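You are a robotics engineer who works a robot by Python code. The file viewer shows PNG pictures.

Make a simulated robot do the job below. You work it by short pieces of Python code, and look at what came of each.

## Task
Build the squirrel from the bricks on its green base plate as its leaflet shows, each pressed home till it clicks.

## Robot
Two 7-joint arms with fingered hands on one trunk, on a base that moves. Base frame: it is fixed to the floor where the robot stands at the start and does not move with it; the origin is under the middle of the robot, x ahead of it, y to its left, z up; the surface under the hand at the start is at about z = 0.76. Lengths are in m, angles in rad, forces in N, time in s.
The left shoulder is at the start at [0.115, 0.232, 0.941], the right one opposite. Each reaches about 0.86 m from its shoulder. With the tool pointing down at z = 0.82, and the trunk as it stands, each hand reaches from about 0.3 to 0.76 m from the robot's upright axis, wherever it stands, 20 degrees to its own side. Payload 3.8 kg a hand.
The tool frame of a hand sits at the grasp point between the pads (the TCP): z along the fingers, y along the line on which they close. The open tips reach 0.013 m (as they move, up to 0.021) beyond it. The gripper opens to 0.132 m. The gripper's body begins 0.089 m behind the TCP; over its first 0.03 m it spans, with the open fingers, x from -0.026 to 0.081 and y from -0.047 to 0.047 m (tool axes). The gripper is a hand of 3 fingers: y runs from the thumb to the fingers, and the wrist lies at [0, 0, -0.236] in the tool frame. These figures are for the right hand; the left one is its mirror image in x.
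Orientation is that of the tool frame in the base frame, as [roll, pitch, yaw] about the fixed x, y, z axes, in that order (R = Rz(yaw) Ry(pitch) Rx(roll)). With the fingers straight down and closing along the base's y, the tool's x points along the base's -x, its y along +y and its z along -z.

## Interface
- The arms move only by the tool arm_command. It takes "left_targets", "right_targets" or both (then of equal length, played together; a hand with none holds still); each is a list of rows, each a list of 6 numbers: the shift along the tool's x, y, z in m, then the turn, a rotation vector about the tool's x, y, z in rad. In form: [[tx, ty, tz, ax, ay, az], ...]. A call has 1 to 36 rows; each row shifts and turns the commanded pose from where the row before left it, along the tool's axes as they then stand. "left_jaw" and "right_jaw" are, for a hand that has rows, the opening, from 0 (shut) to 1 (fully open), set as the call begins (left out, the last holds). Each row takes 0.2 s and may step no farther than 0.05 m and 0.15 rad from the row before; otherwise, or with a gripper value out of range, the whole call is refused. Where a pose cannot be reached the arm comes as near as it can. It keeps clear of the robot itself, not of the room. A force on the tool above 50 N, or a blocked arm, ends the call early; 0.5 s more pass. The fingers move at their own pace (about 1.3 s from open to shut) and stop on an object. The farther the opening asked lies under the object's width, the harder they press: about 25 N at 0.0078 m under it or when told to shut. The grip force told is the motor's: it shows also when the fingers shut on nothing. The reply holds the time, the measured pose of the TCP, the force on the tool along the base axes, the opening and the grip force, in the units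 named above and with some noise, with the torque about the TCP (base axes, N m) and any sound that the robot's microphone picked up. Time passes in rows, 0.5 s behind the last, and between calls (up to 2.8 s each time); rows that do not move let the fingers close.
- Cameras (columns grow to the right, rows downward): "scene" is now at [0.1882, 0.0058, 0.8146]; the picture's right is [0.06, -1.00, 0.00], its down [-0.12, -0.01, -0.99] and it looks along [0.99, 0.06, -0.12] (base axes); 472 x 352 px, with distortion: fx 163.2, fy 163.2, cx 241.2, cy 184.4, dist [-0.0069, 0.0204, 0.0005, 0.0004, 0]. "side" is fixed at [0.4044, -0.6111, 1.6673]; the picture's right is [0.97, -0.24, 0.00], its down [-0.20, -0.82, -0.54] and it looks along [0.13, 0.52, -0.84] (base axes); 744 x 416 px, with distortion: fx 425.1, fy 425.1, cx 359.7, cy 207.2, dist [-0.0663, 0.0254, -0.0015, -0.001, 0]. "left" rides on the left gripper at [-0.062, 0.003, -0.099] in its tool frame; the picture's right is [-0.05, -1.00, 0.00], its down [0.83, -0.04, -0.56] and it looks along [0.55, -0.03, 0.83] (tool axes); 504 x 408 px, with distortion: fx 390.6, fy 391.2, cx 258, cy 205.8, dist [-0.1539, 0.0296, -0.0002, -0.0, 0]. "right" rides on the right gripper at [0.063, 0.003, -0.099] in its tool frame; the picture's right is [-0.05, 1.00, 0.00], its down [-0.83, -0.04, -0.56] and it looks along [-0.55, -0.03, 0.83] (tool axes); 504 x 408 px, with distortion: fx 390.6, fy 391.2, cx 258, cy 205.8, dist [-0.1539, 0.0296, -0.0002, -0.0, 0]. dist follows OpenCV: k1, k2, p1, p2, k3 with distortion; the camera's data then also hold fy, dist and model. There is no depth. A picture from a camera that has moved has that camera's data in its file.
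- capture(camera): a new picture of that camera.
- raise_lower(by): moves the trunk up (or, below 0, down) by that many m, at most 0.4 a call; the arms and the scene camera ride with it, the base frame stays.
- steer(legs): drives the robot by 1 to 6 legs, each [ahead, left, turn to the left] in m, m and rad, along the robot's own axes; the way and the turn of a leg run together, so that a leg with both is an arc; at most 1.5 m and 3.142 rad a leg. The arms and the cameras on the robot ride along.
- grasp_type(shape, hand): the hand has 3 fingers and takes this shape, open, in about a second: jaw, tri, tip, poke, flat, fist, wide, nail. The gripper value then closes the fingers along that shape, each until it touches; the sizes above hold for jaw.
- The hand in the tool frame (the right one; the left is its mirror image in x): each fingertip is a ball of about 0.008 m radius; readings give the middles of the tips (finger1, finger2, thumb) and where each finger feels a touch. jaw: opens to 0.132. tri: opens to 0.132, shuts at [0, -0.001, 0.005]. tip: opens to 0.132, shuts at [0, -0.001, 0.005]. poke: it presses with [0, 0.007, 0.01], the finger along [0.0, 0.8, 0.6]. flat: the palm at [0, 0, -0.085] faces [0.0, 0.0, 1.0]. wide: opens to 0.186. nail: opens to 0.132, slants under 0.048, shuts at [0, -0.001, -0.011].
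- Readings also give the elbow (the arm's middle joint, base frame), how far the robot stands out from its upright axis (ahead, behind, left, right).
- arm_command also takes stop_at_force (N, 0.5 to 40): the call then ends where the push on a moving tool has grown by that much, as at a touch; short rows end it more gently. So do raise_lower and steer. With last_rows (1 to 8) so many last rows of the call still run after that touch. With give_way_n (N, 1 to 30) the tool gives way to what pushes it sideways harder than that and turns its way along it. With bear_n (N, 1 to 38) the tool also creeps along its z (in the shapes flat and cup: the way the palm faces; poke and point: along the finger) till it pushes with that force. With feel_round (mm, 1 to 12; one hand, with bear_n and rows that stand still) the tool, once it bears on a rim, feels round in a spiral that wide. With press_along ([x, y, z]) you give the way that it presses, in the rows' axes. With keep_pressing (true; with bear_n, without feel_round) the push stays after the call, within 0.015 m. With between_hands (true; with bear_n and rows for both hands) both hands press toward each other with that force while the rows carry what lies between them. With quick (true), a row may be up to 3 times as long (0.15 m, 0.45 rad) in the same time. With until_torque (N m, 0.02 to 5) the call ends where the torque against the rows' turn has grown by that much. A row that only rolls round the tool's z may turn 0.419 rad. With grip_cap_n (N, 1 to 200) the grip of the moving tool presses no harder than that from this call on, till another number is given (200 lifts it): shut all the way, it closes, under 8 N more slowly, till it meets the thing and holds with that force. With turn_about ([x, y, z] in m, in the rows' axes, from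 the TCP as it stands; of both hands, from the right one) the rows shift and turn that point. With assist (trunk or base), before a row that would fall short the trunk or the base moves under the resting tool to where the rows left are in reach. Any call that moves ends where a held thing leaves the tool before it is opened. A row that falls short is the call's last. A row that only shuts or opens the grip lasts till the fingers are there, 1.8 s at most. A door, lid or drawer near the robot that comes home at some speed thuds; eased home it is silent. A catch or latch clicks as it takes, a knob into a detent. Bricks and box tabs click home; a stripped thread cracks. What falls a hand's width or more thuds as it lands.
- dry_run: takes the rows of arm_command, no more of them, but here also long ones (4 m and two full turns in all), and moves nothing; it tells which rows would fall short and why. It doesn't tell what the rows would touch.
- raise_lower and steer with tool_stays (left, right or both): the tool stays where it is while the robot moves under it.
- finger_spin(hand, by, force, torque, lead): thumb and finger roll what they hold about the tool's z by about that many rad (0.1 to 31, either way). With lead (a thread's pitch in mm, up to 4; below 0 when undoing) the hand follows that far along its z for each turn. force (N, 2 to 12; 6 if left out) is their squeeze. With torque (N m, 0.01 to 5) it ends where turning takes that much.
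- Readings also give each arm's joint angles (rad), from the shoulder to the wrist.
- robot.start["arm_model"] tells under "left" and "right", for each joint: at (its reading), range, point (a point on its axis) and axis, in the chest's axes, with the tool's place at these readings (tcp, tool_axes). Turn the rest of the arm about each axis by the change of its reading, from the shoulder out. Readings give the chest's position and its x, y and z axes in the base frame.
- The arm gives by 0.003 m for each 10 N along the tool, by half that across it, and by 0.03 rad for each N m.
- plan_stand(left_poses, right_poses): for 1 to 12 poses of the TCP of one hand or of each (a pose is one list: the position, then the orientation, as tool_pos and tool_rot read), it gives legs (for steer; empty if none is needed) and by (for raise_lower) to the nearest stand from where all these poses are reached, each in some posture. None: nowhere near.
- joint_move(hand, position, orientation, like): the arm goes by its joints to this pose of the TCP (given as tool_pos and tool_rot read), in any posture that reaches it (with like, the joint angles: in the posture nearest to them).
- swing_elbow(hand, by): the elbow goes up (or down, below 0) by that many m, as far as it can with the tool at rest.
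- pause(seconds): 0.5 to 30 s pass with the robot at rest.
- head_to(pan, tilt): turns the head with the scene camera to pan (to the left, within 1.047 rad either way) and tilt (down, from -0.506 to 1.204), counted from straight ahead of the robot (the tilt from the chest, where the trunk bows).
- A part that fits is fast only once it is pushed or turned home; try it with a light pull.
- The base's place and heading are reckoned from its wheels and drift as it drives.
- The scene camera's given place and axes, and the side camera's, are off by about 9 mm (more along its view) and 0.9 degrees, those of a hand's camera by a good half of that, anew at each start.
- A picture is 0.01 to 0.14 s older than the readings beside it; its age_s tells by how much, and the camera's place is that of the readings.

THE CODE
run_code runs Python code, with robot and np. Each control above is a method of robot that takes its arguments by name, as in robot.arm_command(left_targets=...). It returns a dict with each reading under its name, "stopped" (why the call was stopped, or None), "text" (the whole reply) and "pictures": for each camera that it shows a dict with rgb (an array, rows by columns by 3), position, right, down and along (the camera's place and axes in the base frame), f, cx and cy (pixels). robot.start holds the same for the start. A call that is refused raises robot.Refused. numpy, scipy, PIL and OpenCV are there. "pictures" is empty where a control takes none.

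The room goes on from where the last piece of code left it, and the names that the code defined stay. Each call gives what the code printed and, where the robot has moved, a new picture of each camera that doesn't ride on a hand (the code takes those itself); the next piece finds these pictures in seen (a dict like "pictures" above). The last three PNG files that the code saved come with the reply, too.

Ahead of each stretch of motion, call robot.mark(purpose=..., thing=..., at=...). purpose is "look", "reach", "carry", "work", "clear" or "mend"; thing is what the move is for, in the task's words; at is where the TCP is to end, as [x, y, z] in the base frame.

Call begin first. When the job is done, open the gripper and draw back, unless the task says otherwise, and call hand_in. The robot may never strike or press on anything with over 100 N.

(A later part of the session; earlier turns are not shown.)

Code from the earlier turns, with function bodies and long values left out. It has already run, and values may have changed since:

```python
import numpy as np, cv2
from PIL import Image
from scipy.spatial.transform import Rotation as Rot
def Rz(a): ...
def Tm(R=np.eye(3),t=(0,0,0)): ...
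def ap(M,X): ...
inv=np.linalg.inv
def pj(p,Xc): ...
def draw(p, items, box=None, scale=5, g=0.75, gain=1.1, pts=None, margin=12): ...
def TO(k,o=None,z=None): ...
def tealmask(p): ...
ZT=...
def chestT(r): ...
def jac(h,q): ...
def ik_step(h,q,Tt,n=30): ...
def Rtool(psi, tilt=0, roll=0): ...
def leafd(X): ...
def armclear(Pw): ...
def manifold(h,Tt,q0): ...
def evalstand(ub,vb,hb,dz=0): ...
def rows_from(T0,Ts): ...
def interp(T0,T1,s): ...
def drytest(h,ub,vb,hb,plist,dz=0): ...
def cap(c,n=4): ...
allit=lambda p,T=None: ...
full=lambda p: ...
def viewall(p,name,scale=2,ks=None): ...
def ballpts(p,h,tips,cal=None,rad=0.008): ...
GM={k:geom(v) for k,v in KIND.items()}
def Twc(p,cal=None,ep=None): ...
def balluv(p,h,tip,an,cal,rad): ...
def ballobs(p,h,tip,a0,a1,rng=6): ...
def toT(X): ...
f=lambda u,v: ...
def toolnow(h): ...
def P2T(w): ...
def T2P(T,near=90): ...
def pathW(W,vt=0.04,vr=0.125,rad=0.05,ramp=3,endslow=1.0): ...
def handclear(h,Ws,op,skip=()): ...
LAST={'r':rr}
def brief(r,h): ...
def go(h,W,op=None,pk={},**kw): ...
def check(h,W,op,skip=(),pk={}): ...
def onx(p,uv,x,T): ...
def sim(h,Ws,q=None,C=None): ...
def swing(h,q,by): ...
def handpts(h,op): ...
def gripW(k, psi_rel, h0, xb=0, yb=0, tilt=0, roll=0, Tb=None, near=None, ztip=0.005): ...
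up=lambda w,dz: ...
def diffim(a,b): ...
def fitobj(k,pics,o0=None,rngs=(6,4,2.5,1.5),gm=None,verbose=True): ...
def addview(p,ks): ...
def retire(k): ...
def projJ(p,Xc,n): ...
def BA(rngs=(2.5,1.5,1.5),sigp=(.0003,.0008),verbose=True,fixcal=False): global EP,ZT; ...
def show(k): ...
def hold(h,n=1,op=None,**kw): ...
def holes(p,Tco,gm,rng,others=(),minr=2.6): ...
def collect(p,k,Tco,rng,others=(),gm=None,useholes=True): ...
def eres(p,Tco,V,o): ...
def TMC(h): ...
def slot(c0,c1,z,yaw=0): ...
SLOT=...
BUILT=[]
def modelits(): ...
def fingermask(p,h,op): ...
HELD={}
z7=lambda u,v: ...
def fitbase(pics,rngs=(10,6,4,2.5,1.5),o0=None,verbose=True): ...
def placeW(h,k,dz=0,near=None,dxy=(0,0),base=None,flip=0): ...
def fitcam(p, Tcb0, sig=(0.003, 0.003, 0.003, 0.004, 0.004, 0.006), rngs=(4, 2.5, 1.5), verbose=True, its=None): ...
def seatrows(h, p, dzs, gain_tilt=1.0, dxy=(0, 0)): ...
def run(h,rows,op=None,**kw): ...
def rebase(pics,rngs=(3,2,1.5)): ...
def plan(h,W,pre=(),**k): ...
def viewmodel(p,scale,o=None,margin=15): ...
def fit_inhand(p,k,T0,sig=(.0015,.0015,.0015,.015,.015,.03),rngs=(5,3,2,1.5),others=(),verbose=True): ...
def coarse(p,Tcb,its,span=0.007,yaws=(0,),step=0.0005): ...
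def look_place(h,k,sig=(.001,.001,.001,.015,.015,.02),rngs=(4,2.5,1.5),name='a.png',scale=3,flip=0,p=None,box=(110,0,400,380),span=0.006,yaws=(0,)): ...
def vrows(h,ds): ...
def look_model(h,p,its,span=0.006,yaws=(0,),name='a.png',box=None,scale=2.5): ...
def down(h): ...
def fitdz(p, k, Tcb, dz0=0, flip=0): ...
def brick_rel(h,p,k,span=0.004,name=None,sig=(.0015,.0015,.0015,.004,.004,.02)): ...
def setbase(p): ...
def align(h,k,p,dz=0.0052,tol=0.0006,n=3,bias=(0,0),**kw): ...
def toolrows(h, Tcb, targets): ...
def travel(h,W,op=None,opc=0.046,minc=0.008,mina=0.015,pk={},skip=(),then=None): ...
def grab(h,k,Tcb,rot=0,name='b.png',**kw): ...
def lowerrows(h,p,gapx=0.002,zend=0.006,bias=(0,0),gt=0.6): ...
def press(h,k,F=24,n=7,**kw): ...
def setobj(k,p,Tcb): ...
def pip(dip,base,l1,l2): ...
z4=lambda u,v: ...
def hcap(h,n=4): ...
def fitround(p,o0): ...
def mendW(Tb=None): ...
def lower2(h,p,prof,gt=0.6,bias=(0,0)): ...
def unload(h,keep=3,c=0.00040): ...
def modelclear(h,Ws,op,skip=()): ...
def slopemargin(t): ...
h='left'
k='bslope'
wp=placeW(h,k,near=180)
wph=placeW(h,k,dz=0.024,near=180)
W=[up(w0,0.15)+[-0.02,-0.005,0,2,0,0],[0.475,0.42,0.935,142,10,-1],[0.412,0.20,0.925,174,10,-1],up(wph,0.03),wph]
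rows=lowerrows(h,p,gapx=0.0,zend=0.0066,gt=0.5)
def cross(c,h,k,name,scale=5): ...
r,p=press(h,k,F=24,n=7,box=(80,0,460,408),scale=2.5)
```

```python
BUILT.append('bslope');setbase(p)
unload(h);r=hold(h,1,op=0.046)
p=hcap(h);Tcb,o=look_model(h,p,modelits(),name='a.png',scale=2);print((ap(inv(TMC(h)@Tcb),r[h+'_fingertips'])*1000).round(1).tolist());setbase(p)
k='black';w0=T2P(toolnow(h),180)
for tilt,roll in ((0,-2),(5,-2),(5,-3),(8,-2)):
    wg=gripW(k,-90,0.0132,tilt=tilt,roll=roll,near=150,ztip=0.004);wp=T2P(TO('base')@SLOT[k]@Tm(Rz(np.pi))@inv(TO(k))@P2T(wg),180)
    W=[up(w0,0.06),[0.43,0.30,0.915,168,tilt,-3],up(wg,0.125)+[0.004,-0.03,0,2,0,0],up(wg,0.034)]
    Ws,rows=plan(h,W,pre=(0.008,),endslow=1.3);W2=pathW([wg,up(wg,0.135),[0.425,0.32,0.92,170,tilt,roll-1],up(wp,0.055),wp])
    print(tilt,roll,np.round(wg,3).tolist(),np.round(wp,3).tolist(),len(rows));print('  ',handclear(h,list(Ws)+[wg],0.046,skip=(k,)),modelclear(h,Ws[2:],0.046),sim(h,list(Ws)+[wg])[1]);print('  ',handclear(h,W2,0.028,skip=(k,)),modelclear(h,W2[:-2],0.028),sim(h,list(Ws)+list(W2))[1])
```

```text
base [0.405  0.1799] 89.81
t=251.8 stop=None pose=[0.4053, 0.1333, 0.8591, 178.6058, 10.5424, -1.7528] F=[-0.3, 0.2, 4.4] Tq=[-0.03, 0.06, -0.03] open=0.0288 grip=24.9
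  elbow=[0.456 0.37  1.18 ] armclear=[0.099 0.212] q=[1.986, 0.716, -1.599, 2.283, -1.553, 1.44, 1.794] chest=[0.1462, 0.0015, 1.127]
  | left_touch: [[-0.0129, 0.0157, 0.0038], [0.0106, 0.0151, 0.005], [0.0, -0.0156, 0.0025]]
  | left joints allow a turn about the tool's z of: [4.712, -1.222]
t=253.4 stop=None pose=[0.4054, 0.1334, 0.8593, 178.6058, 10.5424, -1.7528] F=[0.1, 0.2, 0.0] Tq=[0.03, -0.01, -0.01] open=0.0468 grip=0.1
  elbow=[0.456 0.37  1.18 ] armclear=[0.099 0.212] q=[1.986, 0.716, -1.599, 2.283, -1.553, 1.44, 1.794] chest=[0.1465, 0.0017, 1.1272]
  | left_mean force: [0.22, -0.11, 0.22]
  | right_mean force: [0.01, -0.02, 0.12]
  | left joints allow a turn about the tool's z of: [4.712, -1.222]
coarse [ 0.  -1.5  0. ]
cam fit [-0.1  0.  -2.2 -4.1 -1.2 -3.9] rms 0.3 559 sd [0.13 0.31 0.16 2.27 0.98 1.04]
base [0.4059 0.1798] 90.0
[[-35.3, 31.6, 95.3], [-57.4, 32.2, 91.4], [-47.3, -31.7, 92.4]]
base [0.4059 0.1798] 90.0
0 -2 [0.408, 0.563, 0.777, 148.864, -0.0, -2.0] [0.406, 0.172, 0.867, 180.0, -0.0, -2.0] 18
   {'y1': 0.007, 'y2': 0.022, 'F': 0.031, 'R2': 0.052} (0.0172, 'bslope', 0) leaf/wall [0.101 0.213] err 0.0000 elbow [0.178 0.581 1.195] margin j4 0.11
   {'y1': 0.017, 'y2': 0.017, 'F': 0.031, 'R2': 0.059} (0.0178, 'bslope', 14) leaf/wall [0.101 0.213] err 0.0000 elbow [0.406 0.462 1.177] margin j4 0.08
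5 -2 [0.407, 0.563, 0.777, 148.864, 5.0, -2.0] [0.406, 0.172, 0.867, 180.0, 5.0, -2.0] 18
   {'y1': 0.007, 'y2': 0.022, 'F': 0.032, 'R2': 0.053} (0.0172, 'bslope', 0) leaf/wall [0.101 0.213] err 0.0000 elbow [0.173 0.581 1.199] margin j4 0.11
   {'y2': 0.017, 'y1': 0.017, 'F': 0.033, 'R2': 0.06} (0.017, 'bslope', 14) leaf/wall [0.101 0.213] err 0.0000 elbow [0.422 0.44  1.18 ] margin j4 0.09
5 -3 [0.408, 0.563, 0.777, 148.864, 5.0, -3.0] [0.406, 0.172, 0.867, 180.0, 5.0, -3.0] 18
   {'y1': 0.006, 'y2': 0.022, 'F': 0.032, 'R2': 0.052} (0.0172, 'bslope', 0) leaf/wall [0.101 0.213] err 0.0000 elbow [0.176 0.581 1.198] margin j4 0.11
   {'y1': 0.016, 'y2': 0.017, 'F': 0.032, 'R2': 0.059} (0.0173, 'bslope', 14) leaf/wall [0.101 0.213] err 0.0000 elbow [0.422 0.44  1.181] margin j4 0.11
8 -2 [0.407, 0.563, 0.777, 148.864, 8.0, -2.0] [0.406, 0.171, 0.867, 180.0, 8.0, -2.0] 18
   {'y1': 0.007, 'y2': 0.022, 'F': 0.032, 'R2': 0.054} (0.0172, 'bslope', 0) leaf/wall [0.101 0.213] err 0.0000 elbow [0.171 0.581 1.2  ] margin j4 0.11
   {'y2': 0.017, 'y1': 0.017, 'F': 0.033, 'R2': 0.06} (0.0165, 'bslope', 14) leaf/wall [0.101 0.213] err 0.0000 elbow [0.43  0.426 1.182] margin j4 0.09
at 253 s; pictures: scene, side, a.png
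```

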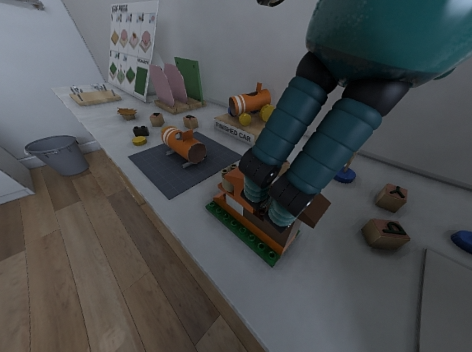

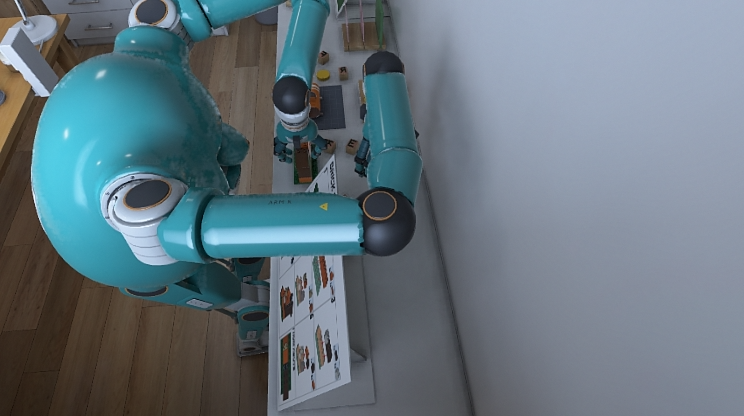

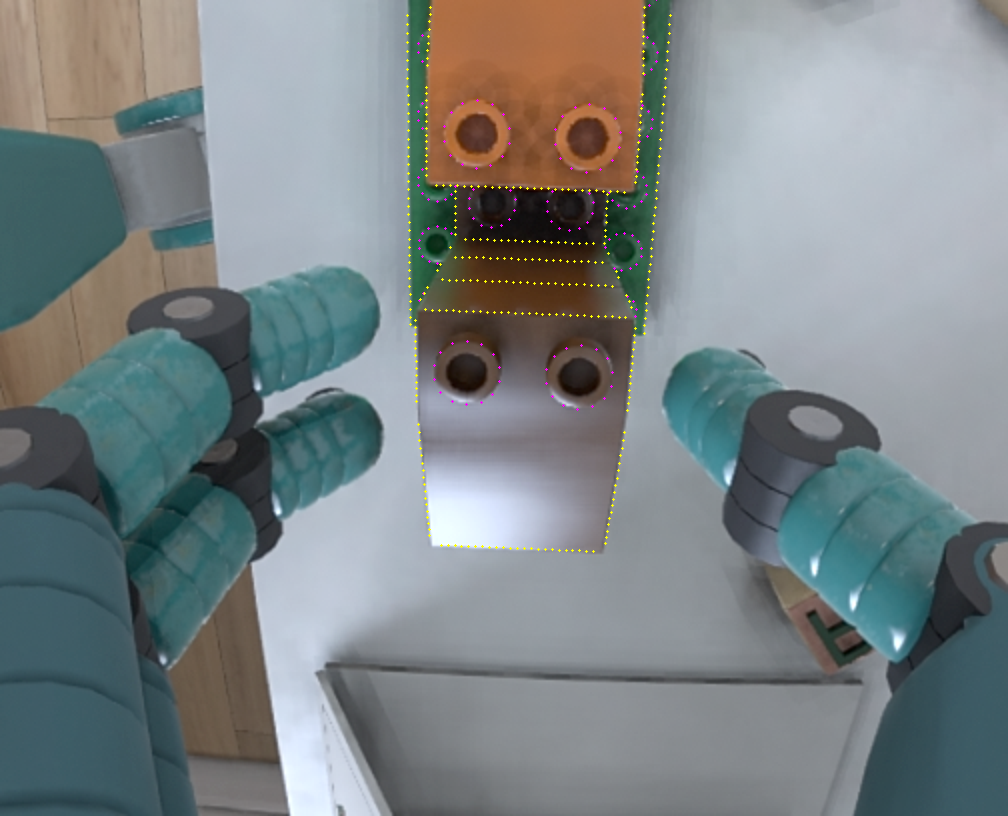

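```python
tilt,roll=0,-1.5
wg=gripW(k,-90,0.0132,tilt=tilt,roll=roll,near=150,ztip=0.004)
W=[up(w0,0.06),[0.43,0.30,0.915,168,4,-3],up(wg,0.125)+[0.004,-0.03,0,2,0,0],up(wg,0.032)]
robot.mark(purpose='reach',thing='black brick',at=[round(float(x),3) for x in P2T(wg)[:3,3]])
r=travel(h,W,op=0.043,skip=(k,),then=wg,pk=dict(pre=(0.008,),endslow=1.3))
p=hcap(h);Tcb=brick_rel(h,p,k,name='a.png',span=0.006);setobj(k,p,Tcb);print((Twc(p)@Tcb)[2,3]-ZT)
ps=cap('scene');o=fitbase([ps],rngs=(4,3,2,1.5));Image.fromarray(viewmodel(ps,5,o)).save('b.png')
```

```text
18 rows {'y1': 0.028, 'F': 0.034, 'y2': 0.037, 'R2': 0.064} leaf/wall [0.101 0.213] err 0.0000 elbow [0.177 0.581 1.197] margin j4 0.11 | every row is in reach
t=257.4 stop=None pose=[0.4075, 0.5659, 0.8077, 149.0412, 0.1146, -1.4664] F=[0.1, 0.0, -0.5] Tq=[-0.02, -0.03, 0.03] open=0.0432 grip=0.1
  elbow=[0.16  0.579 1.206] armclear=[0.387 0.265] q=[1.466, 1.878, -1.63, 1.918, -1.466, 1.009, -0.353] chest=[0.1481, 0.0, 1.1275]
  | left joints allow a turn about the tool's z of: [2.618, -3.316]
cam fit [  0.3  -0.2   1.3  -1.4   0.3 -10.7] rms 0.25 163 sd [0.57 0.6  0.58 3.95 3.72 6.43]
tips in brick [[-15.4, -32.5, 42.8], [9.1, -33.0, 43.4], [-3.1, 25.9, 42.9]]
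black [0.4088 0.5615] -120.61
-0.001115670457077611
base from ['scene'] [0.4047 0.1802] 90.13 rms 0.24 390
at 257 s; pictures: scene, side, a.png, b.png
```

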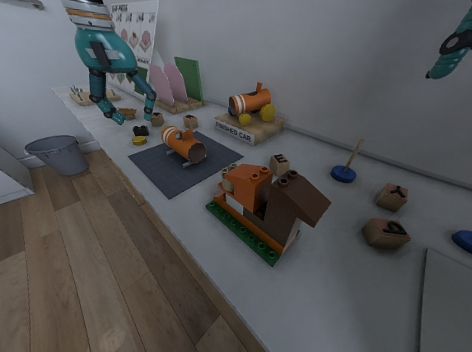

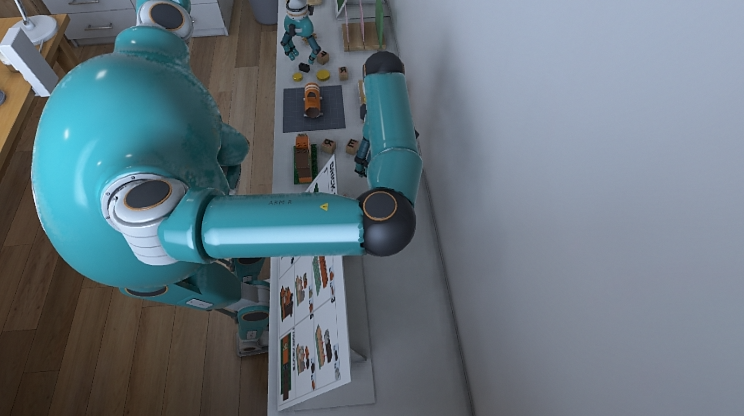

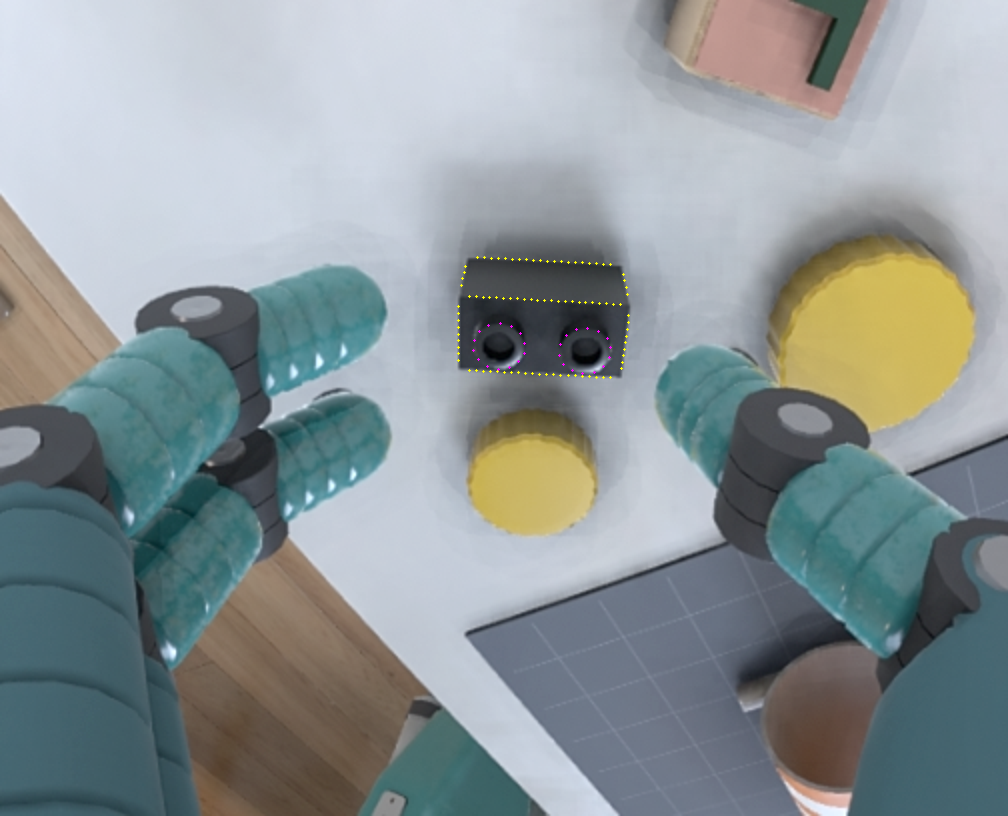

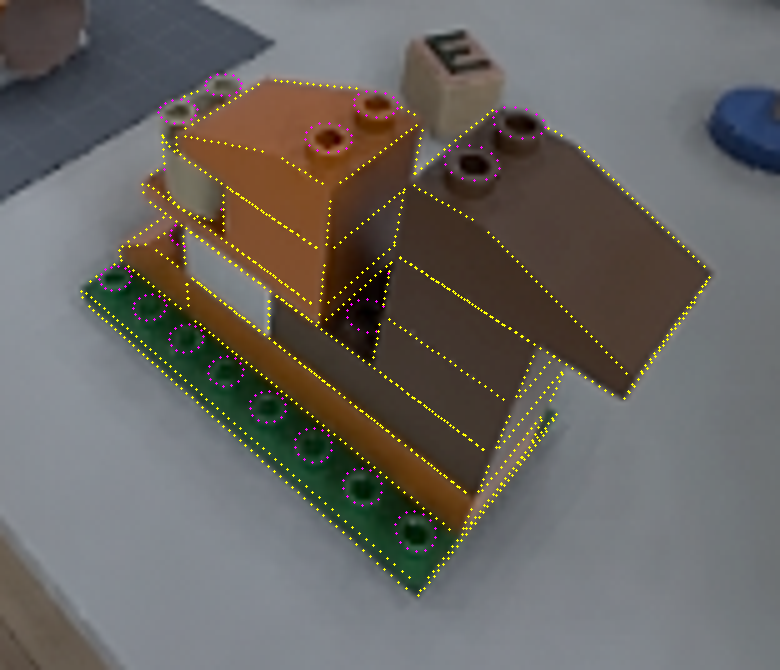

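```python
wg=gripW(k,-90,0.0132,tilt=tilt,roll=roll,near=150,ztip=0.004)
r=travel(h,[up(wg,0.018),wg],opc=0.043,skip=(k,),minc=0.005,pk=dict(endslow=1.3))
p=hcap(h);Tcb=brick_rel(h,p,k,name='a.png')
```

```text
4 rows {'y1': 0.006, 'y2': 0.018, 'F': 0.032, 'R2': 0.052} leaf/wall [0.387 0.263] err 0.0000 elbow [0.176 0.581 1.194] margin j4 0.60 | every row is in reach
t=258.5 stop=None pose=[0.4089, 0.5593, 0.7785, 149.0412, 0.1146, -1.4664] F=[-0.1, -0.3, -0.1] Tq=[-0.03, 0.0, -0.01] open=0.0432 grip=0.1
  elbow=[0.176 0.58  1.193] armclear=[0.387 0.263] q=[1.419, 1.82, -1.649, 1.904, -1.511, 0.942, -0.304] chest=[0.1482, 0.0, 1.1275]
  | left joints allow a turn about the tool's z of: [2.618, -3.316]
cam fit [-0.1 -0.1  0.5 -1.5 -0.4 -4. ] rms 0.26 184 sd [0.46 0.51 0.37 4.01 3.72 5.11]
tips in brick [[-9.9, -27.0, 13.7], [14.6, -27.4, 14.3], [2.6, 31.5, 13.6]]
at 259 s; pictures: scene, side, a.png
```

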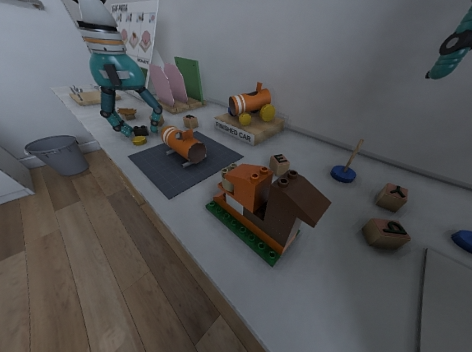

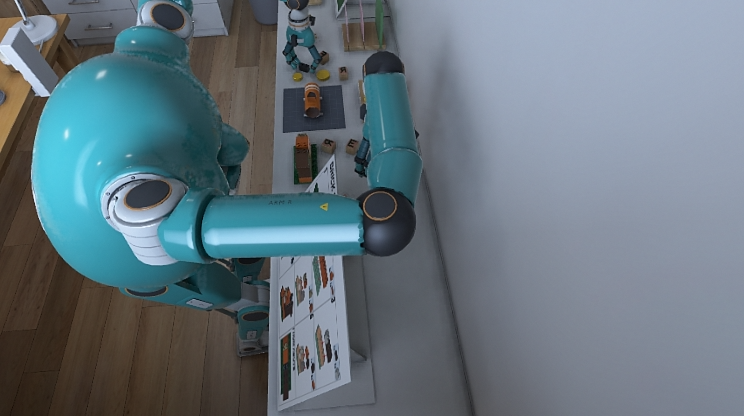

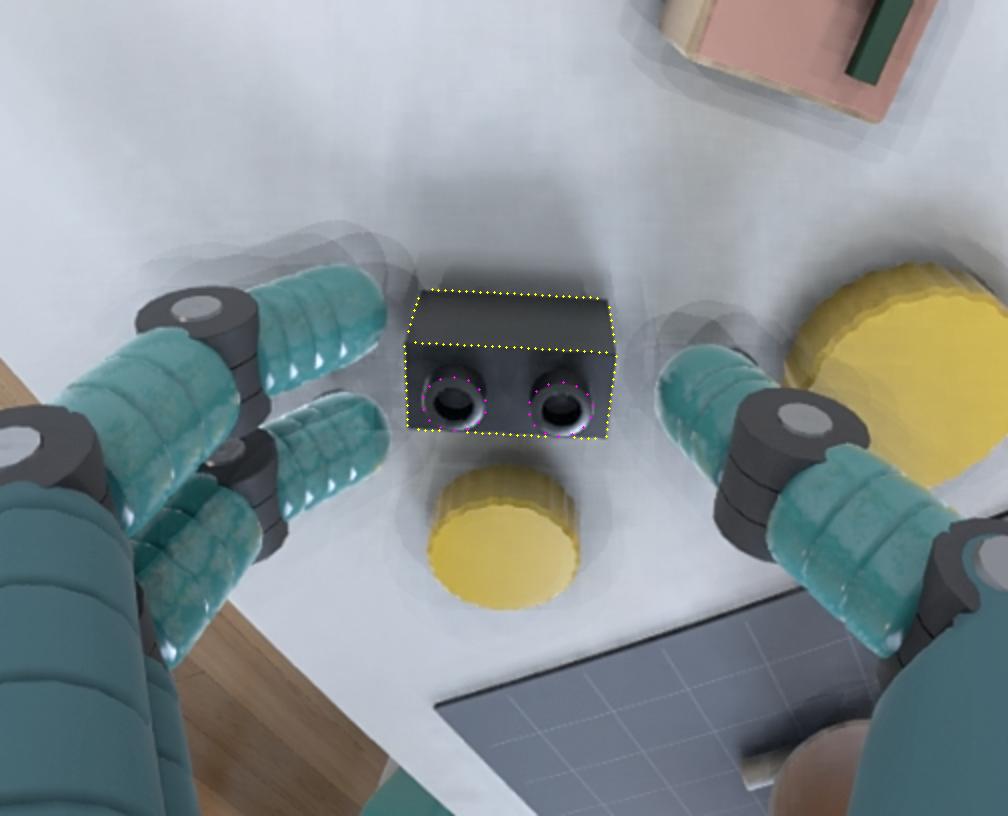

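```python
A=inv(TMC(h)@Tcb);Rl=A[:3,:3].T
r=run(h,[list(Rl@[-0.0024,-0.0022,-0.0008])+[0,0,0]])
p=hcap(h);Tcb=brick_rel(h,p,k)
tp=np.mean([LAST['r'][h+'_fingertips'],r[h+'_fingertips']],0);Xc=ap(inv(TMC(h)),tp);uv=pj(p,Xc)
im=np.ascontiguousarray(draw(p,[(GM[k],Tcb)],box=(120,100,400,280),scale=4))
for (u_,v_),X in zip(uv,Xc):
    c=(int(round((u_-120+.5)*4)),int(round((v_-100+.5)*4)));cv2.circle(im,c,int(0.008*390/np.linalg.norm(X)*4),(255,0,0),1);cv2.circle(im,c,2,(255,0,0),-1)
Image.fromarray(im).save('a.png')
```

```text
t=259.0 stop=None pose=[0.4081, 0.5614, 0.777, 149.0412, 0.1146, -1.4664] F=[1.0, 0.0, 0.1] Tq=[-0.04, 0.02, 0.01] open=0.0432 grip=0.1
  elbow=[0.176 0.58  1.193] armclear=[0.387 0.264] q=[1.415, 1.82, -1.651, 1.899, -1.51, 0.939, -0.314] chest=[0.1481, 0.0, 1.1275]
  | left joints allow a turn about the tool's z of: [2.618, -3.316]
cam fit [-0.2 -0.4  1.3 -1.3 -0.6 -1. ] rms 0.25 182 sd [0.47 0.5  0.38 3.91 3.82 5.19]
tips in brick [[-11.4, -28.4, 12.5], [13.1, -28.8, 13.1], [1.0, 30.1, 12.4]]
at 259 s; pictures: scene, side, a.png
```

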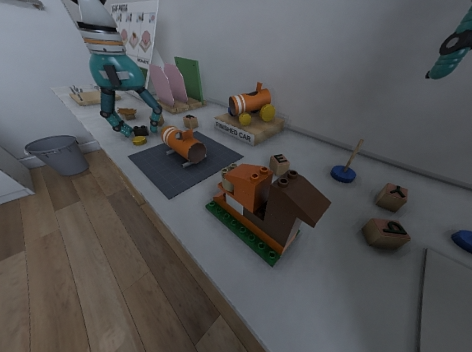

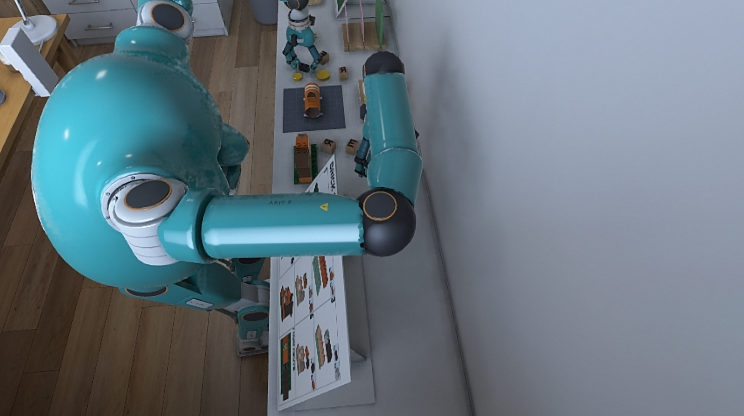

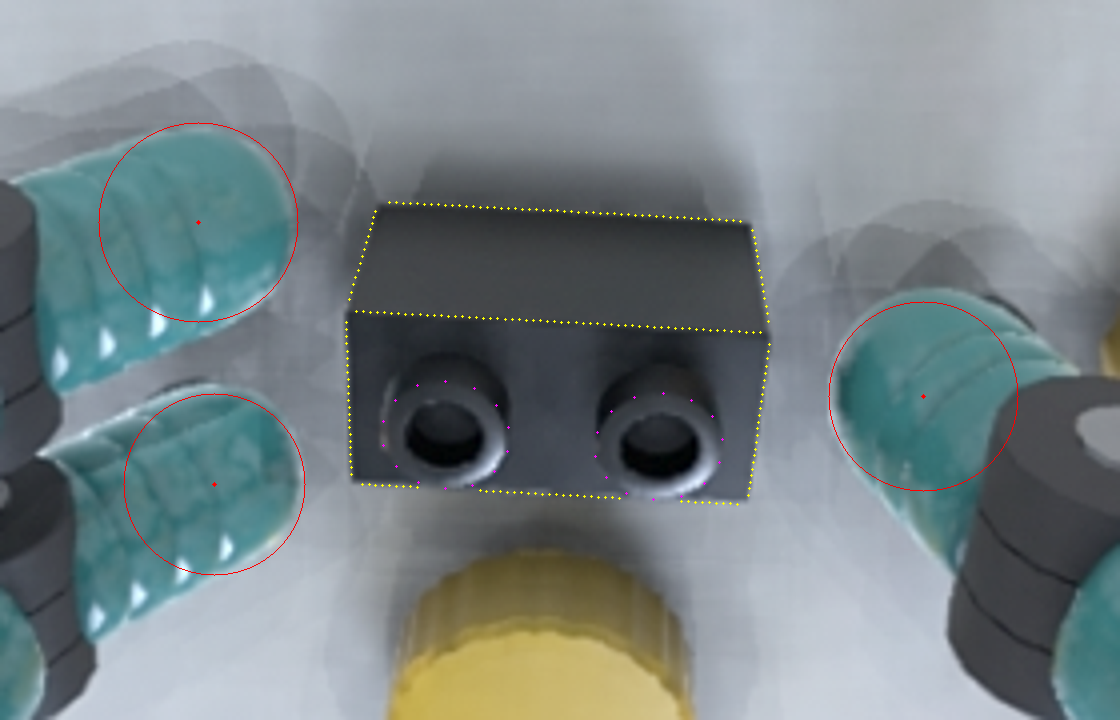

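```python
p=grab(h,k,Tcb,rot=0,grip_cap_n=16)
wp=placeW(h,k,near=180,flip=np.pi);print(np.round(wp,3).tolist());Tw=Twc(p)@HELD[h];print(np.degrees(Rot.from_matrix(Tw[:3,:3]).as_euler('xyz')),Tw[2,3]-ZT)
```

```text
t=260.3 stop=None pose=[0.408, 0.5613, 0.7772, 149.0412, 0.2292, -1.4664] F=[-0.3, -0.3, 0.2] Tq=[0.01, 0.0, 0.01] open=0.0262 grip=11.1
  elbow=[0.176 0.58  1.193] armclear=[0.387 0.264] q=[1.415, 1.822, -1.651, 1.899, -1.51, 0.939, -0.312] chest=[0.1481, 0.0, 1.1275]
  | left_mean force: [-0.02, 0.05, 0.05]
  | left_touch: [[-0.0079, 0.0171, 0.0053], [0.0084, 0.0166, 0.0055], [0.0006, -0.0141, 0.0036]]
  | right_mean force: [0.07, -0.13, 0.16]
  | left joints allow a turn about the tool's z of: [2.618, -3.316]
in hand black shift mm [-0.44  0.26  0.45] turn deg [-0.04  0.96 -0.02] rms 0.24 135
tips in brick [[-11.8, -21.3, 12.8], [12.7, -22.5, 12.1], [0.4, 21.0, 12.1]]
[0.406, 0.172, 0.867, 179.665, -0.655, -1.397]
[-8.91388655e-02  8.90234228e-01 -1.29627511e+02] -0.0005794004965762323
at 260 s; pictures: scene, side, b.png
```

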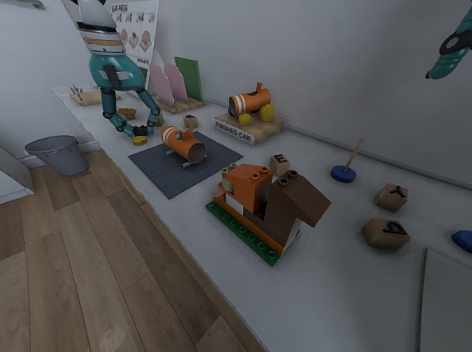

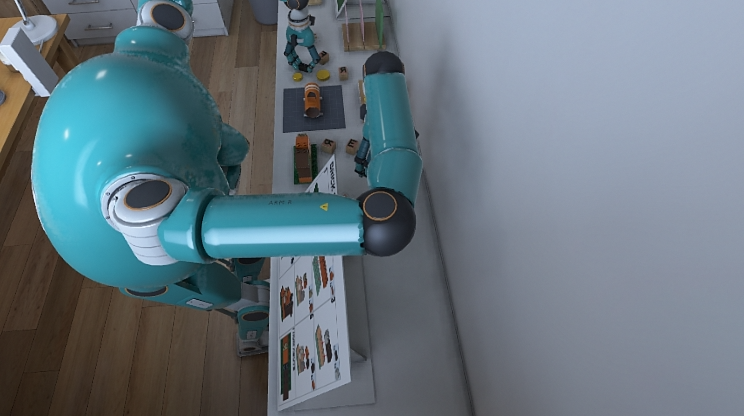

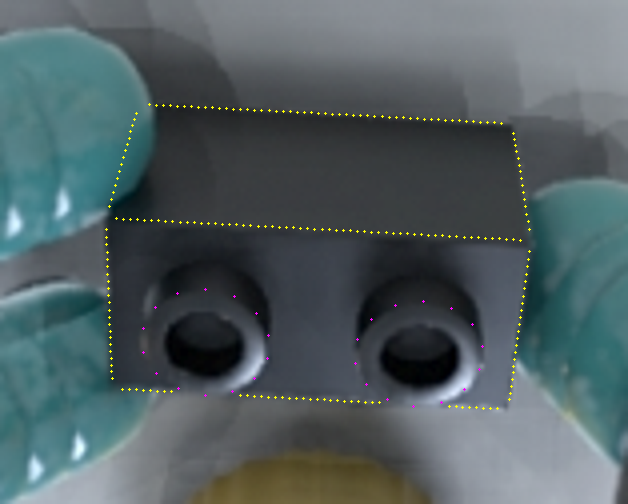

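```python
wph=placeW(h,k,dz=0.022,near=180,flip=np.pi);wph[4]=wp[4]=-0.2;w0=T2P(toolnow(h),150)
W=[up(w0,0.125)+[0.003,-0.005,0,1,0,0],[0.425,0.34,0.915,168,0,-3],up(wph,0.028)+[0.004,0.012,0,-1,0,-1],wph]
robot.mark(purpose='carry',thing='black brick',at=[round(float(x),3) for x in P2T(wp)[:3,3]])
Ws,rows=plan(h,W,pre=(0.006,),endslow=1.5);print(modelclear(h,Ws,0.027))
r=travel(h,W,opc=0.027,pk=dict(pre=(0.006,),endslow=1.5),then=wp)
p=look_place(h,k,flip=np.pi,box=(80,0,460,408),scale=2.5);setbase(p)
cross('right',h,k,'c.png');
```

```text
(0.0135, 'bslope', 17)
18 rows {'y2': 0.015, 'y1': 0.016, 'F': 0.032, 'R2': 0.058} leaf/wall [0.168 0.242] err 0.0000 elbow [0.405 0.466 1.157] margin j4 0.08 | every row is in reach
t=264.3 stop=None pose=[0.4057, 0.1727, 0.8893, 179.6945, -0.5157, -1.8674] F=[-0.6, -1.1, -0.6] Tq=[-0.07, 0.03, 0.0] open=0.0279 grip=11.3
  elbow=[0.397 0.47  1.173] armclear=[0.179 0.263] q=[1.843, 1.051, -1.4, 2.426, -1.534, 1.403, 1.614] chest=[0.1482, 0.0, 1.1274]
  | left_touch: [[-0.0077, 0.0166, 0.0048], [0.0085, 0.0173, 0.0037], [-0.0002, -0.0149, 0.0043]]
  | left joints allow a turn about the tool's z of: [4.538, -1.396]
in hand black shift mm [ 0.06 -0.1   0.53] turn deg [ 0.02 -0.77 -0.17] rms 0.29 142
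coarse [0. 0. 0.]
cam fit [ 0.1 -0.2 -0.9 -3.3 -2.7  0.1] rms 0.28 484 sd [0.2  0.45 0.21 2.45 1.14 1.11]
OFF SEAT mm [-0.    0.18 22.03] deg [ 0.31  0.46 -0.11]
base [0.4055 0.1798] 89.91
cam fit [-0.2  0.9 -0.2  2.3  0.1 -0.4] rms 0.2 502 sd [1.19 1.4  0.76 3.7  3.15 3.19]
at 264 s; pictures: scene, side, a.png, c.png
```

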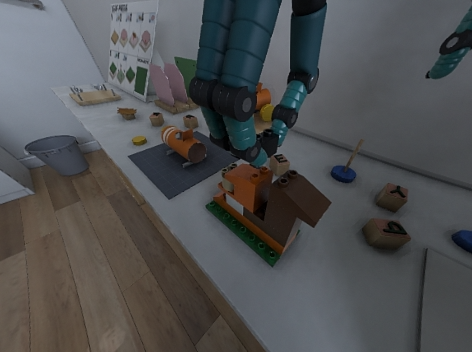

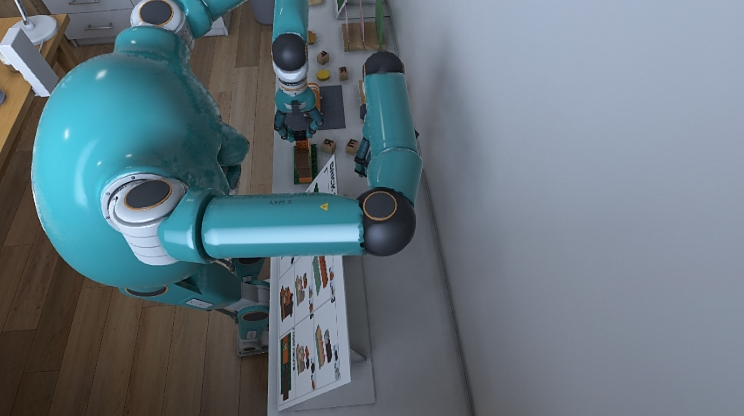

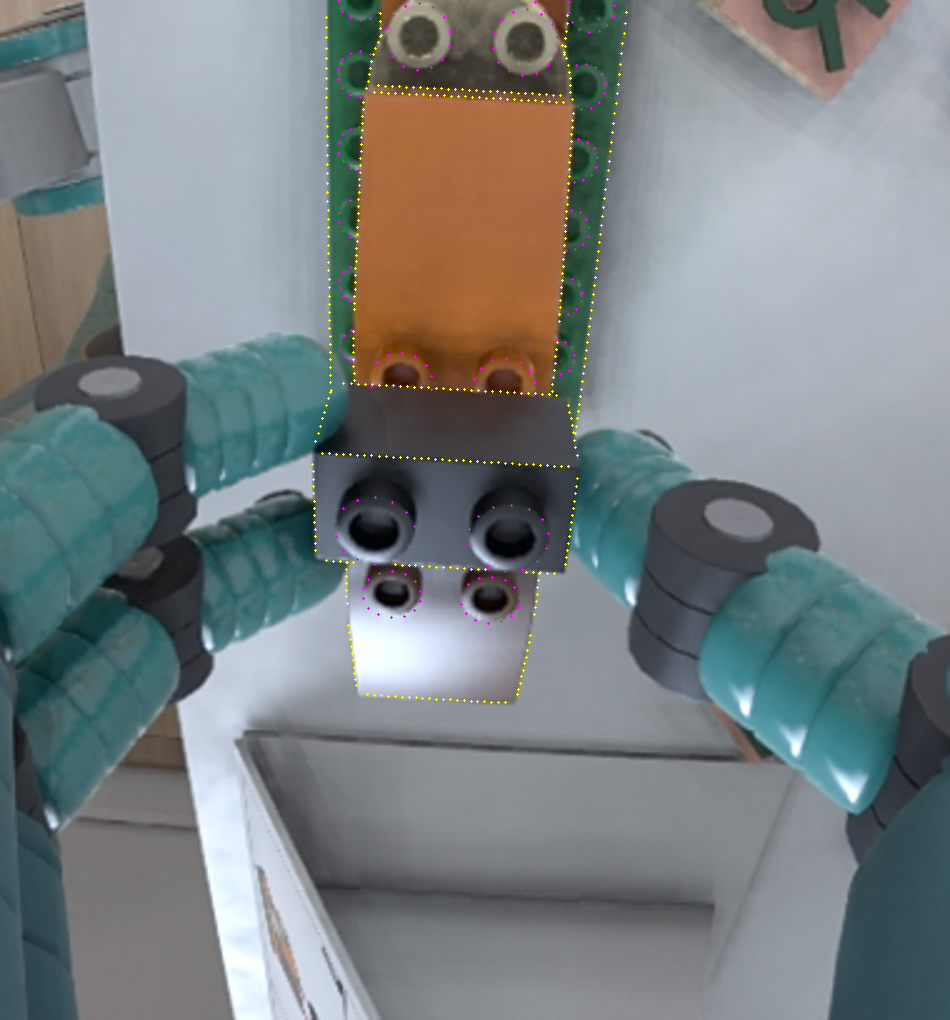

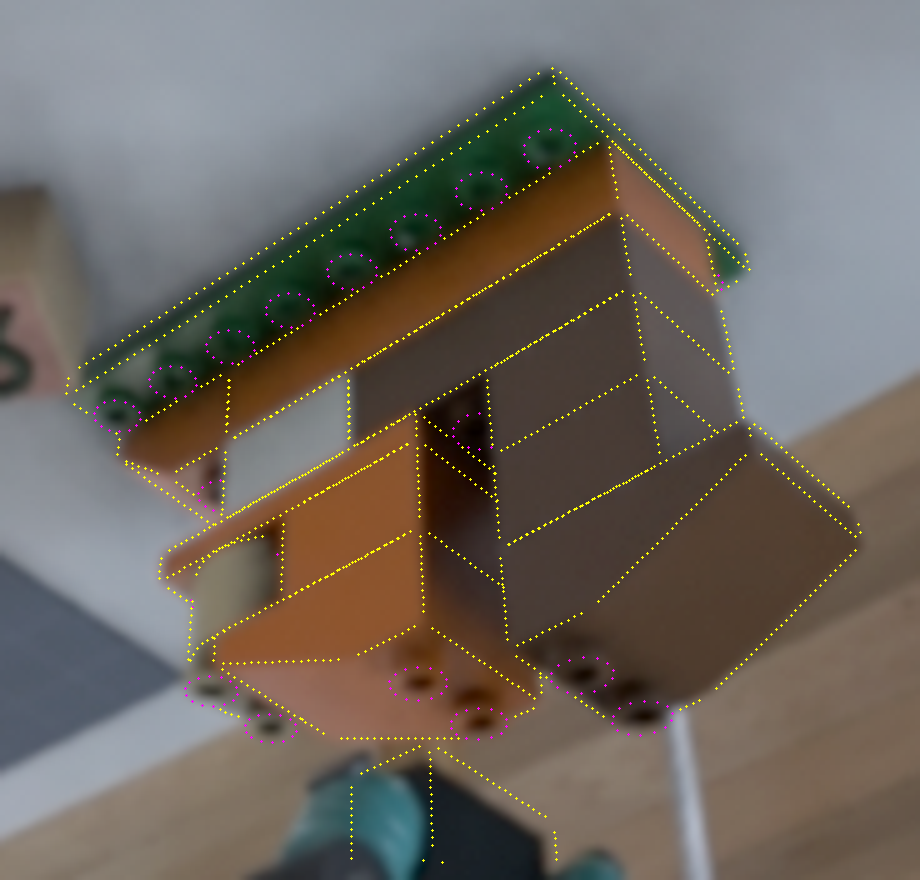

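```python
rows=lowerrows(h,p,gapx=0.0,zend=0.0066,gt=0.5);r=run(h,rows)
p=look_place(h,k,flip=np.pi,box=(80,0,460,408),scale=2.5,span=0.003)
if np.hypot(*p['e'][:2])>0.0007:
    p,ok=align(h,k,p,dz=0.0056,tol=0.0007,n=1,flip=np.pi,box=(80,0,460,408),scale=2.5);print(ok)
cross('right',h,k,'c.png');
```

```text
t=265.5 stop=None pose=[0.4085, 0.1726, 0.8744, 179.6372, -0.2292, -1.5809] F=[0.9, 0.1, -0.3] Tq=[0.0, 0.01, -0.01] open=0.0279 grip=11.1
  elbow=[0.404 0.471 1.167] armclear=[0.171 0.263] q=[1.838, 1.035, -1.443, 2.423, -1.583, 1.382, 1.625] chest=[0.1481, -0.0006, 1.1245]
  | left_touch: [[-0.0075, 0.0165, 0.0045], [0.0082, 0.0171, 0.0039], [-0.0003, -0.0144, 0.0038]]
  | left joints allow a turn about the tool's z of: [4.538, -1.396]
in hand black shift mm [-0.03 -0.01  0.11] turn deg [-0.04  0.02  0.05] rms 0.21 145
coarse [ 1.5 -2.   0. ]
cam fit [-0.2  0.3 -2.3 -2.5 -0.3 -0.5] rms 0.29 478 sd [0.19 0.39 0.17 2.31 1.17 1.02]
OFF SEAT mm [-0.55 -0.73  8.07] deg [ 0.03  0.1  -0.1 ]
   F [-0.7, 0.6, -0.3] None
in hand black shift mm [-0.16  0.01  0.18] turn deg [-0.06  0.19  0.  ] rms 0.21 142
coarse [1. 0. 0.]
cam fit [ 0.4  0.6 -2.5  0.3 -3.5 -1.2] rms 0.29 481 sd [0.18 0.38 0.17 2.32 1.17 1.01]
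OFF SEAT mm [-0.33 -0.61  5.6 ] deg [-0.06 -0.04  0.43]
True
cam fit [-0.   1.2  0.1  2.9 -0.  -0.4] rms 0.21 485 sd [1.19 1.51 0.77 3.99 3.16 3.27]
at 266 s; pictures: scene, side, a.png, c.png
```

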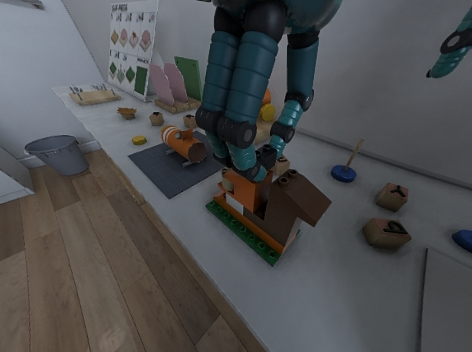

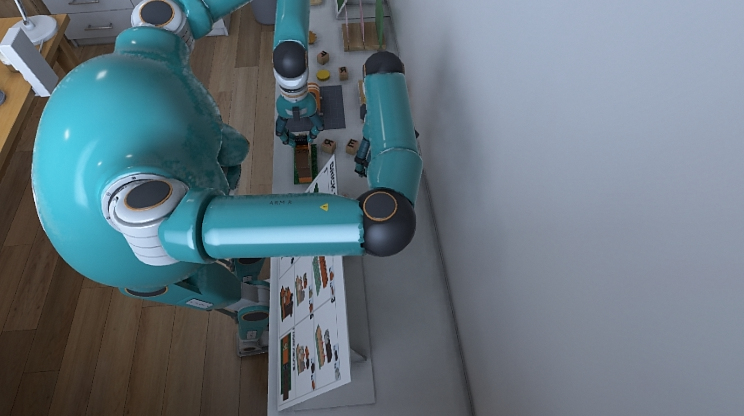

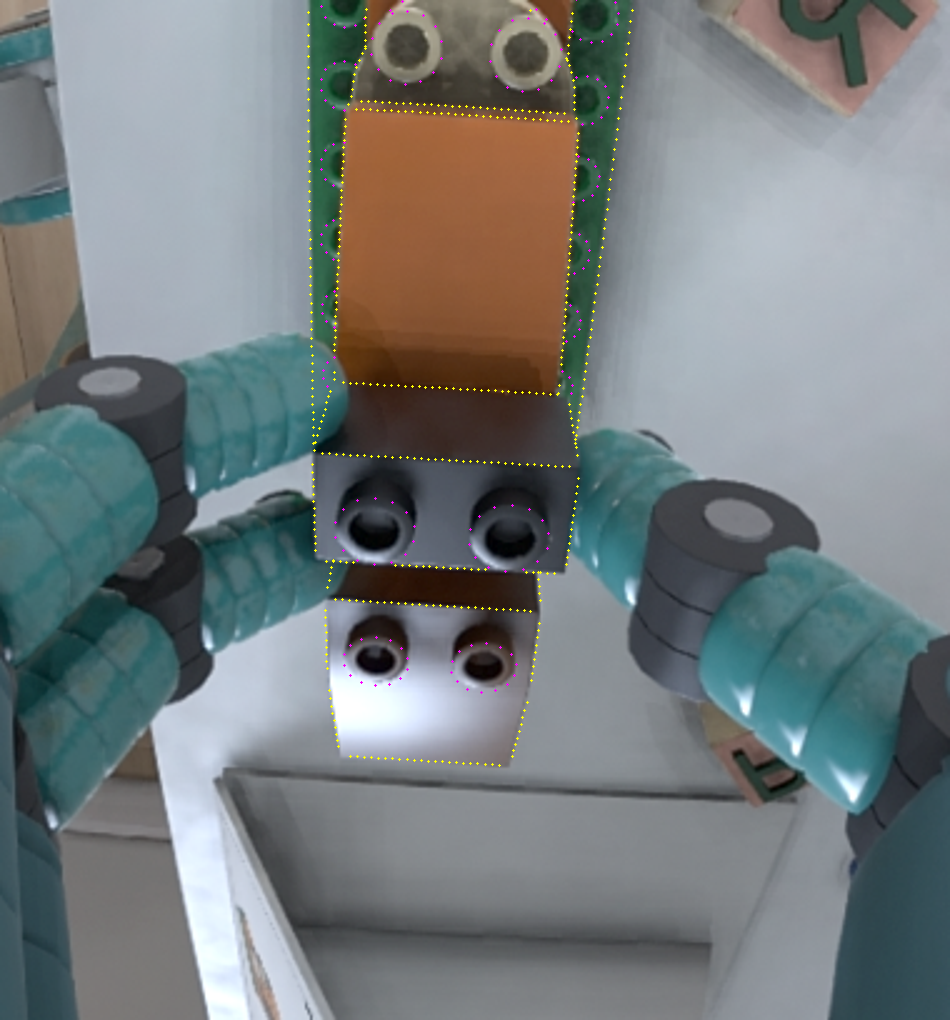

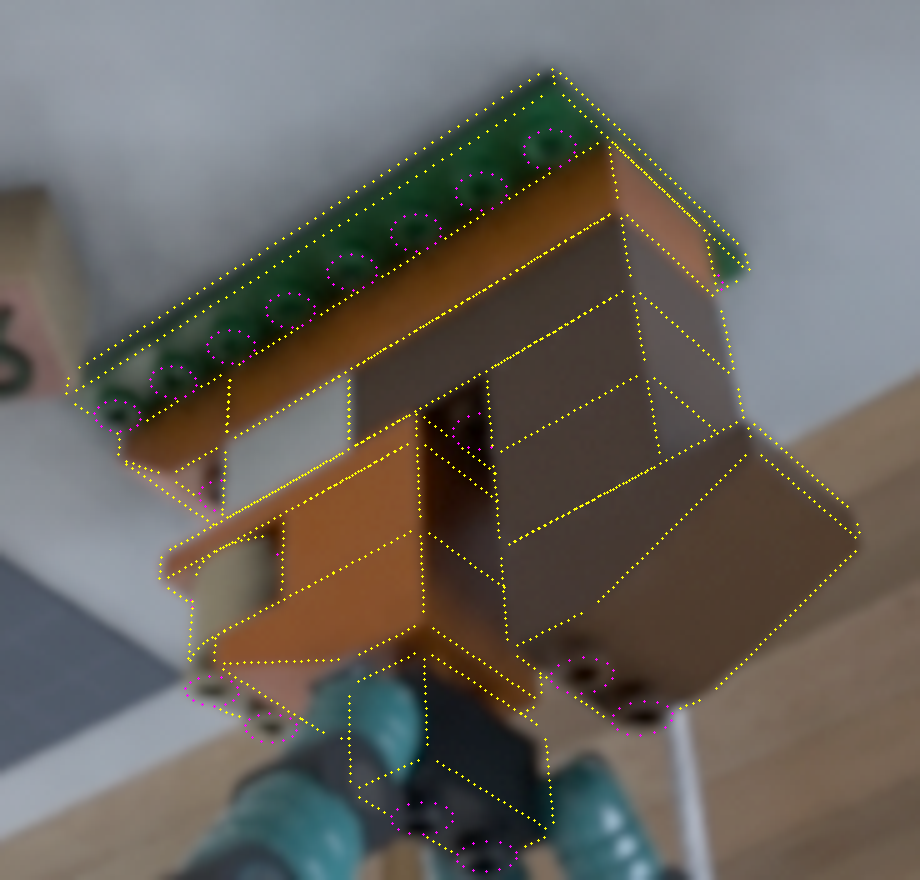

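```python
robot.mark(purpose='work',thing='black brick',at=[round(float(x),3) for x in P2T(wp)[:3,3]])
r,p=press(h,k,F=15,n=8,flip=np.pi,box=(80,0,460,408),scale=2.5)
cross('right',h,k,'c.png');
```

```text
t=267.9 stop=None pose=[0.4074, 0.1725, 0.8689, 180.0955, -0.2292, -1.4091] F=[1.7, 0.6, 15.2] Tq=[0.01, 0.06, -0.01] open=0.0285 grip=16.2
  elbow=[0.404 0.467 1.162] armclear=[0.169 0.263] q=[1.819, 1.03, -1.452, 2.423, -1.613, 1.379, 1.637] chest=[0.1477, -0.0007, 1.1246]
  | left_mean force: [0.85, 1.61, 11.42]
  | left_touch: [[-0.0075, 0.0168, 0.0043], [0.0072, 0.0169, 0.0042], [0.0006, -0.0143, 0.0031]]
  | right_mean force: [-0.02, 0.0, -0.05]
  | left joints allow a turn about the tool's z of: [4.538, -1.396]
in hand black shift mm [-1.37 -0.15  3.6 ] turn deg [ 0.66 -0.95  0.36] rms 0.27 133
coarse [ 1.  -0.5  0. ]
cam fit [ 0.5  0.  -1.7 -3.2 -4.4 -0.8] rms 0.3 490 sd [0.18 0.37 0.15 2.24 1.21 0.97]
OFF SEAT mm [ 1.31 -1.39  3.92] deg [-0.76  0.86  0.87]
tips in brick [[-9.2, -22.0, 9.0], [12.9, -20.4, 8.8], [2.7, 19.5, 8.8]]
cam fit [ 0.   0.9 -0.1  2.7  0.1 -0.5] rms 0.19 490 sd [1.18 1.42 0.77 3.77 3.13 3.21]
at 268 s; pictures: scene, side, a.png, c.png
```

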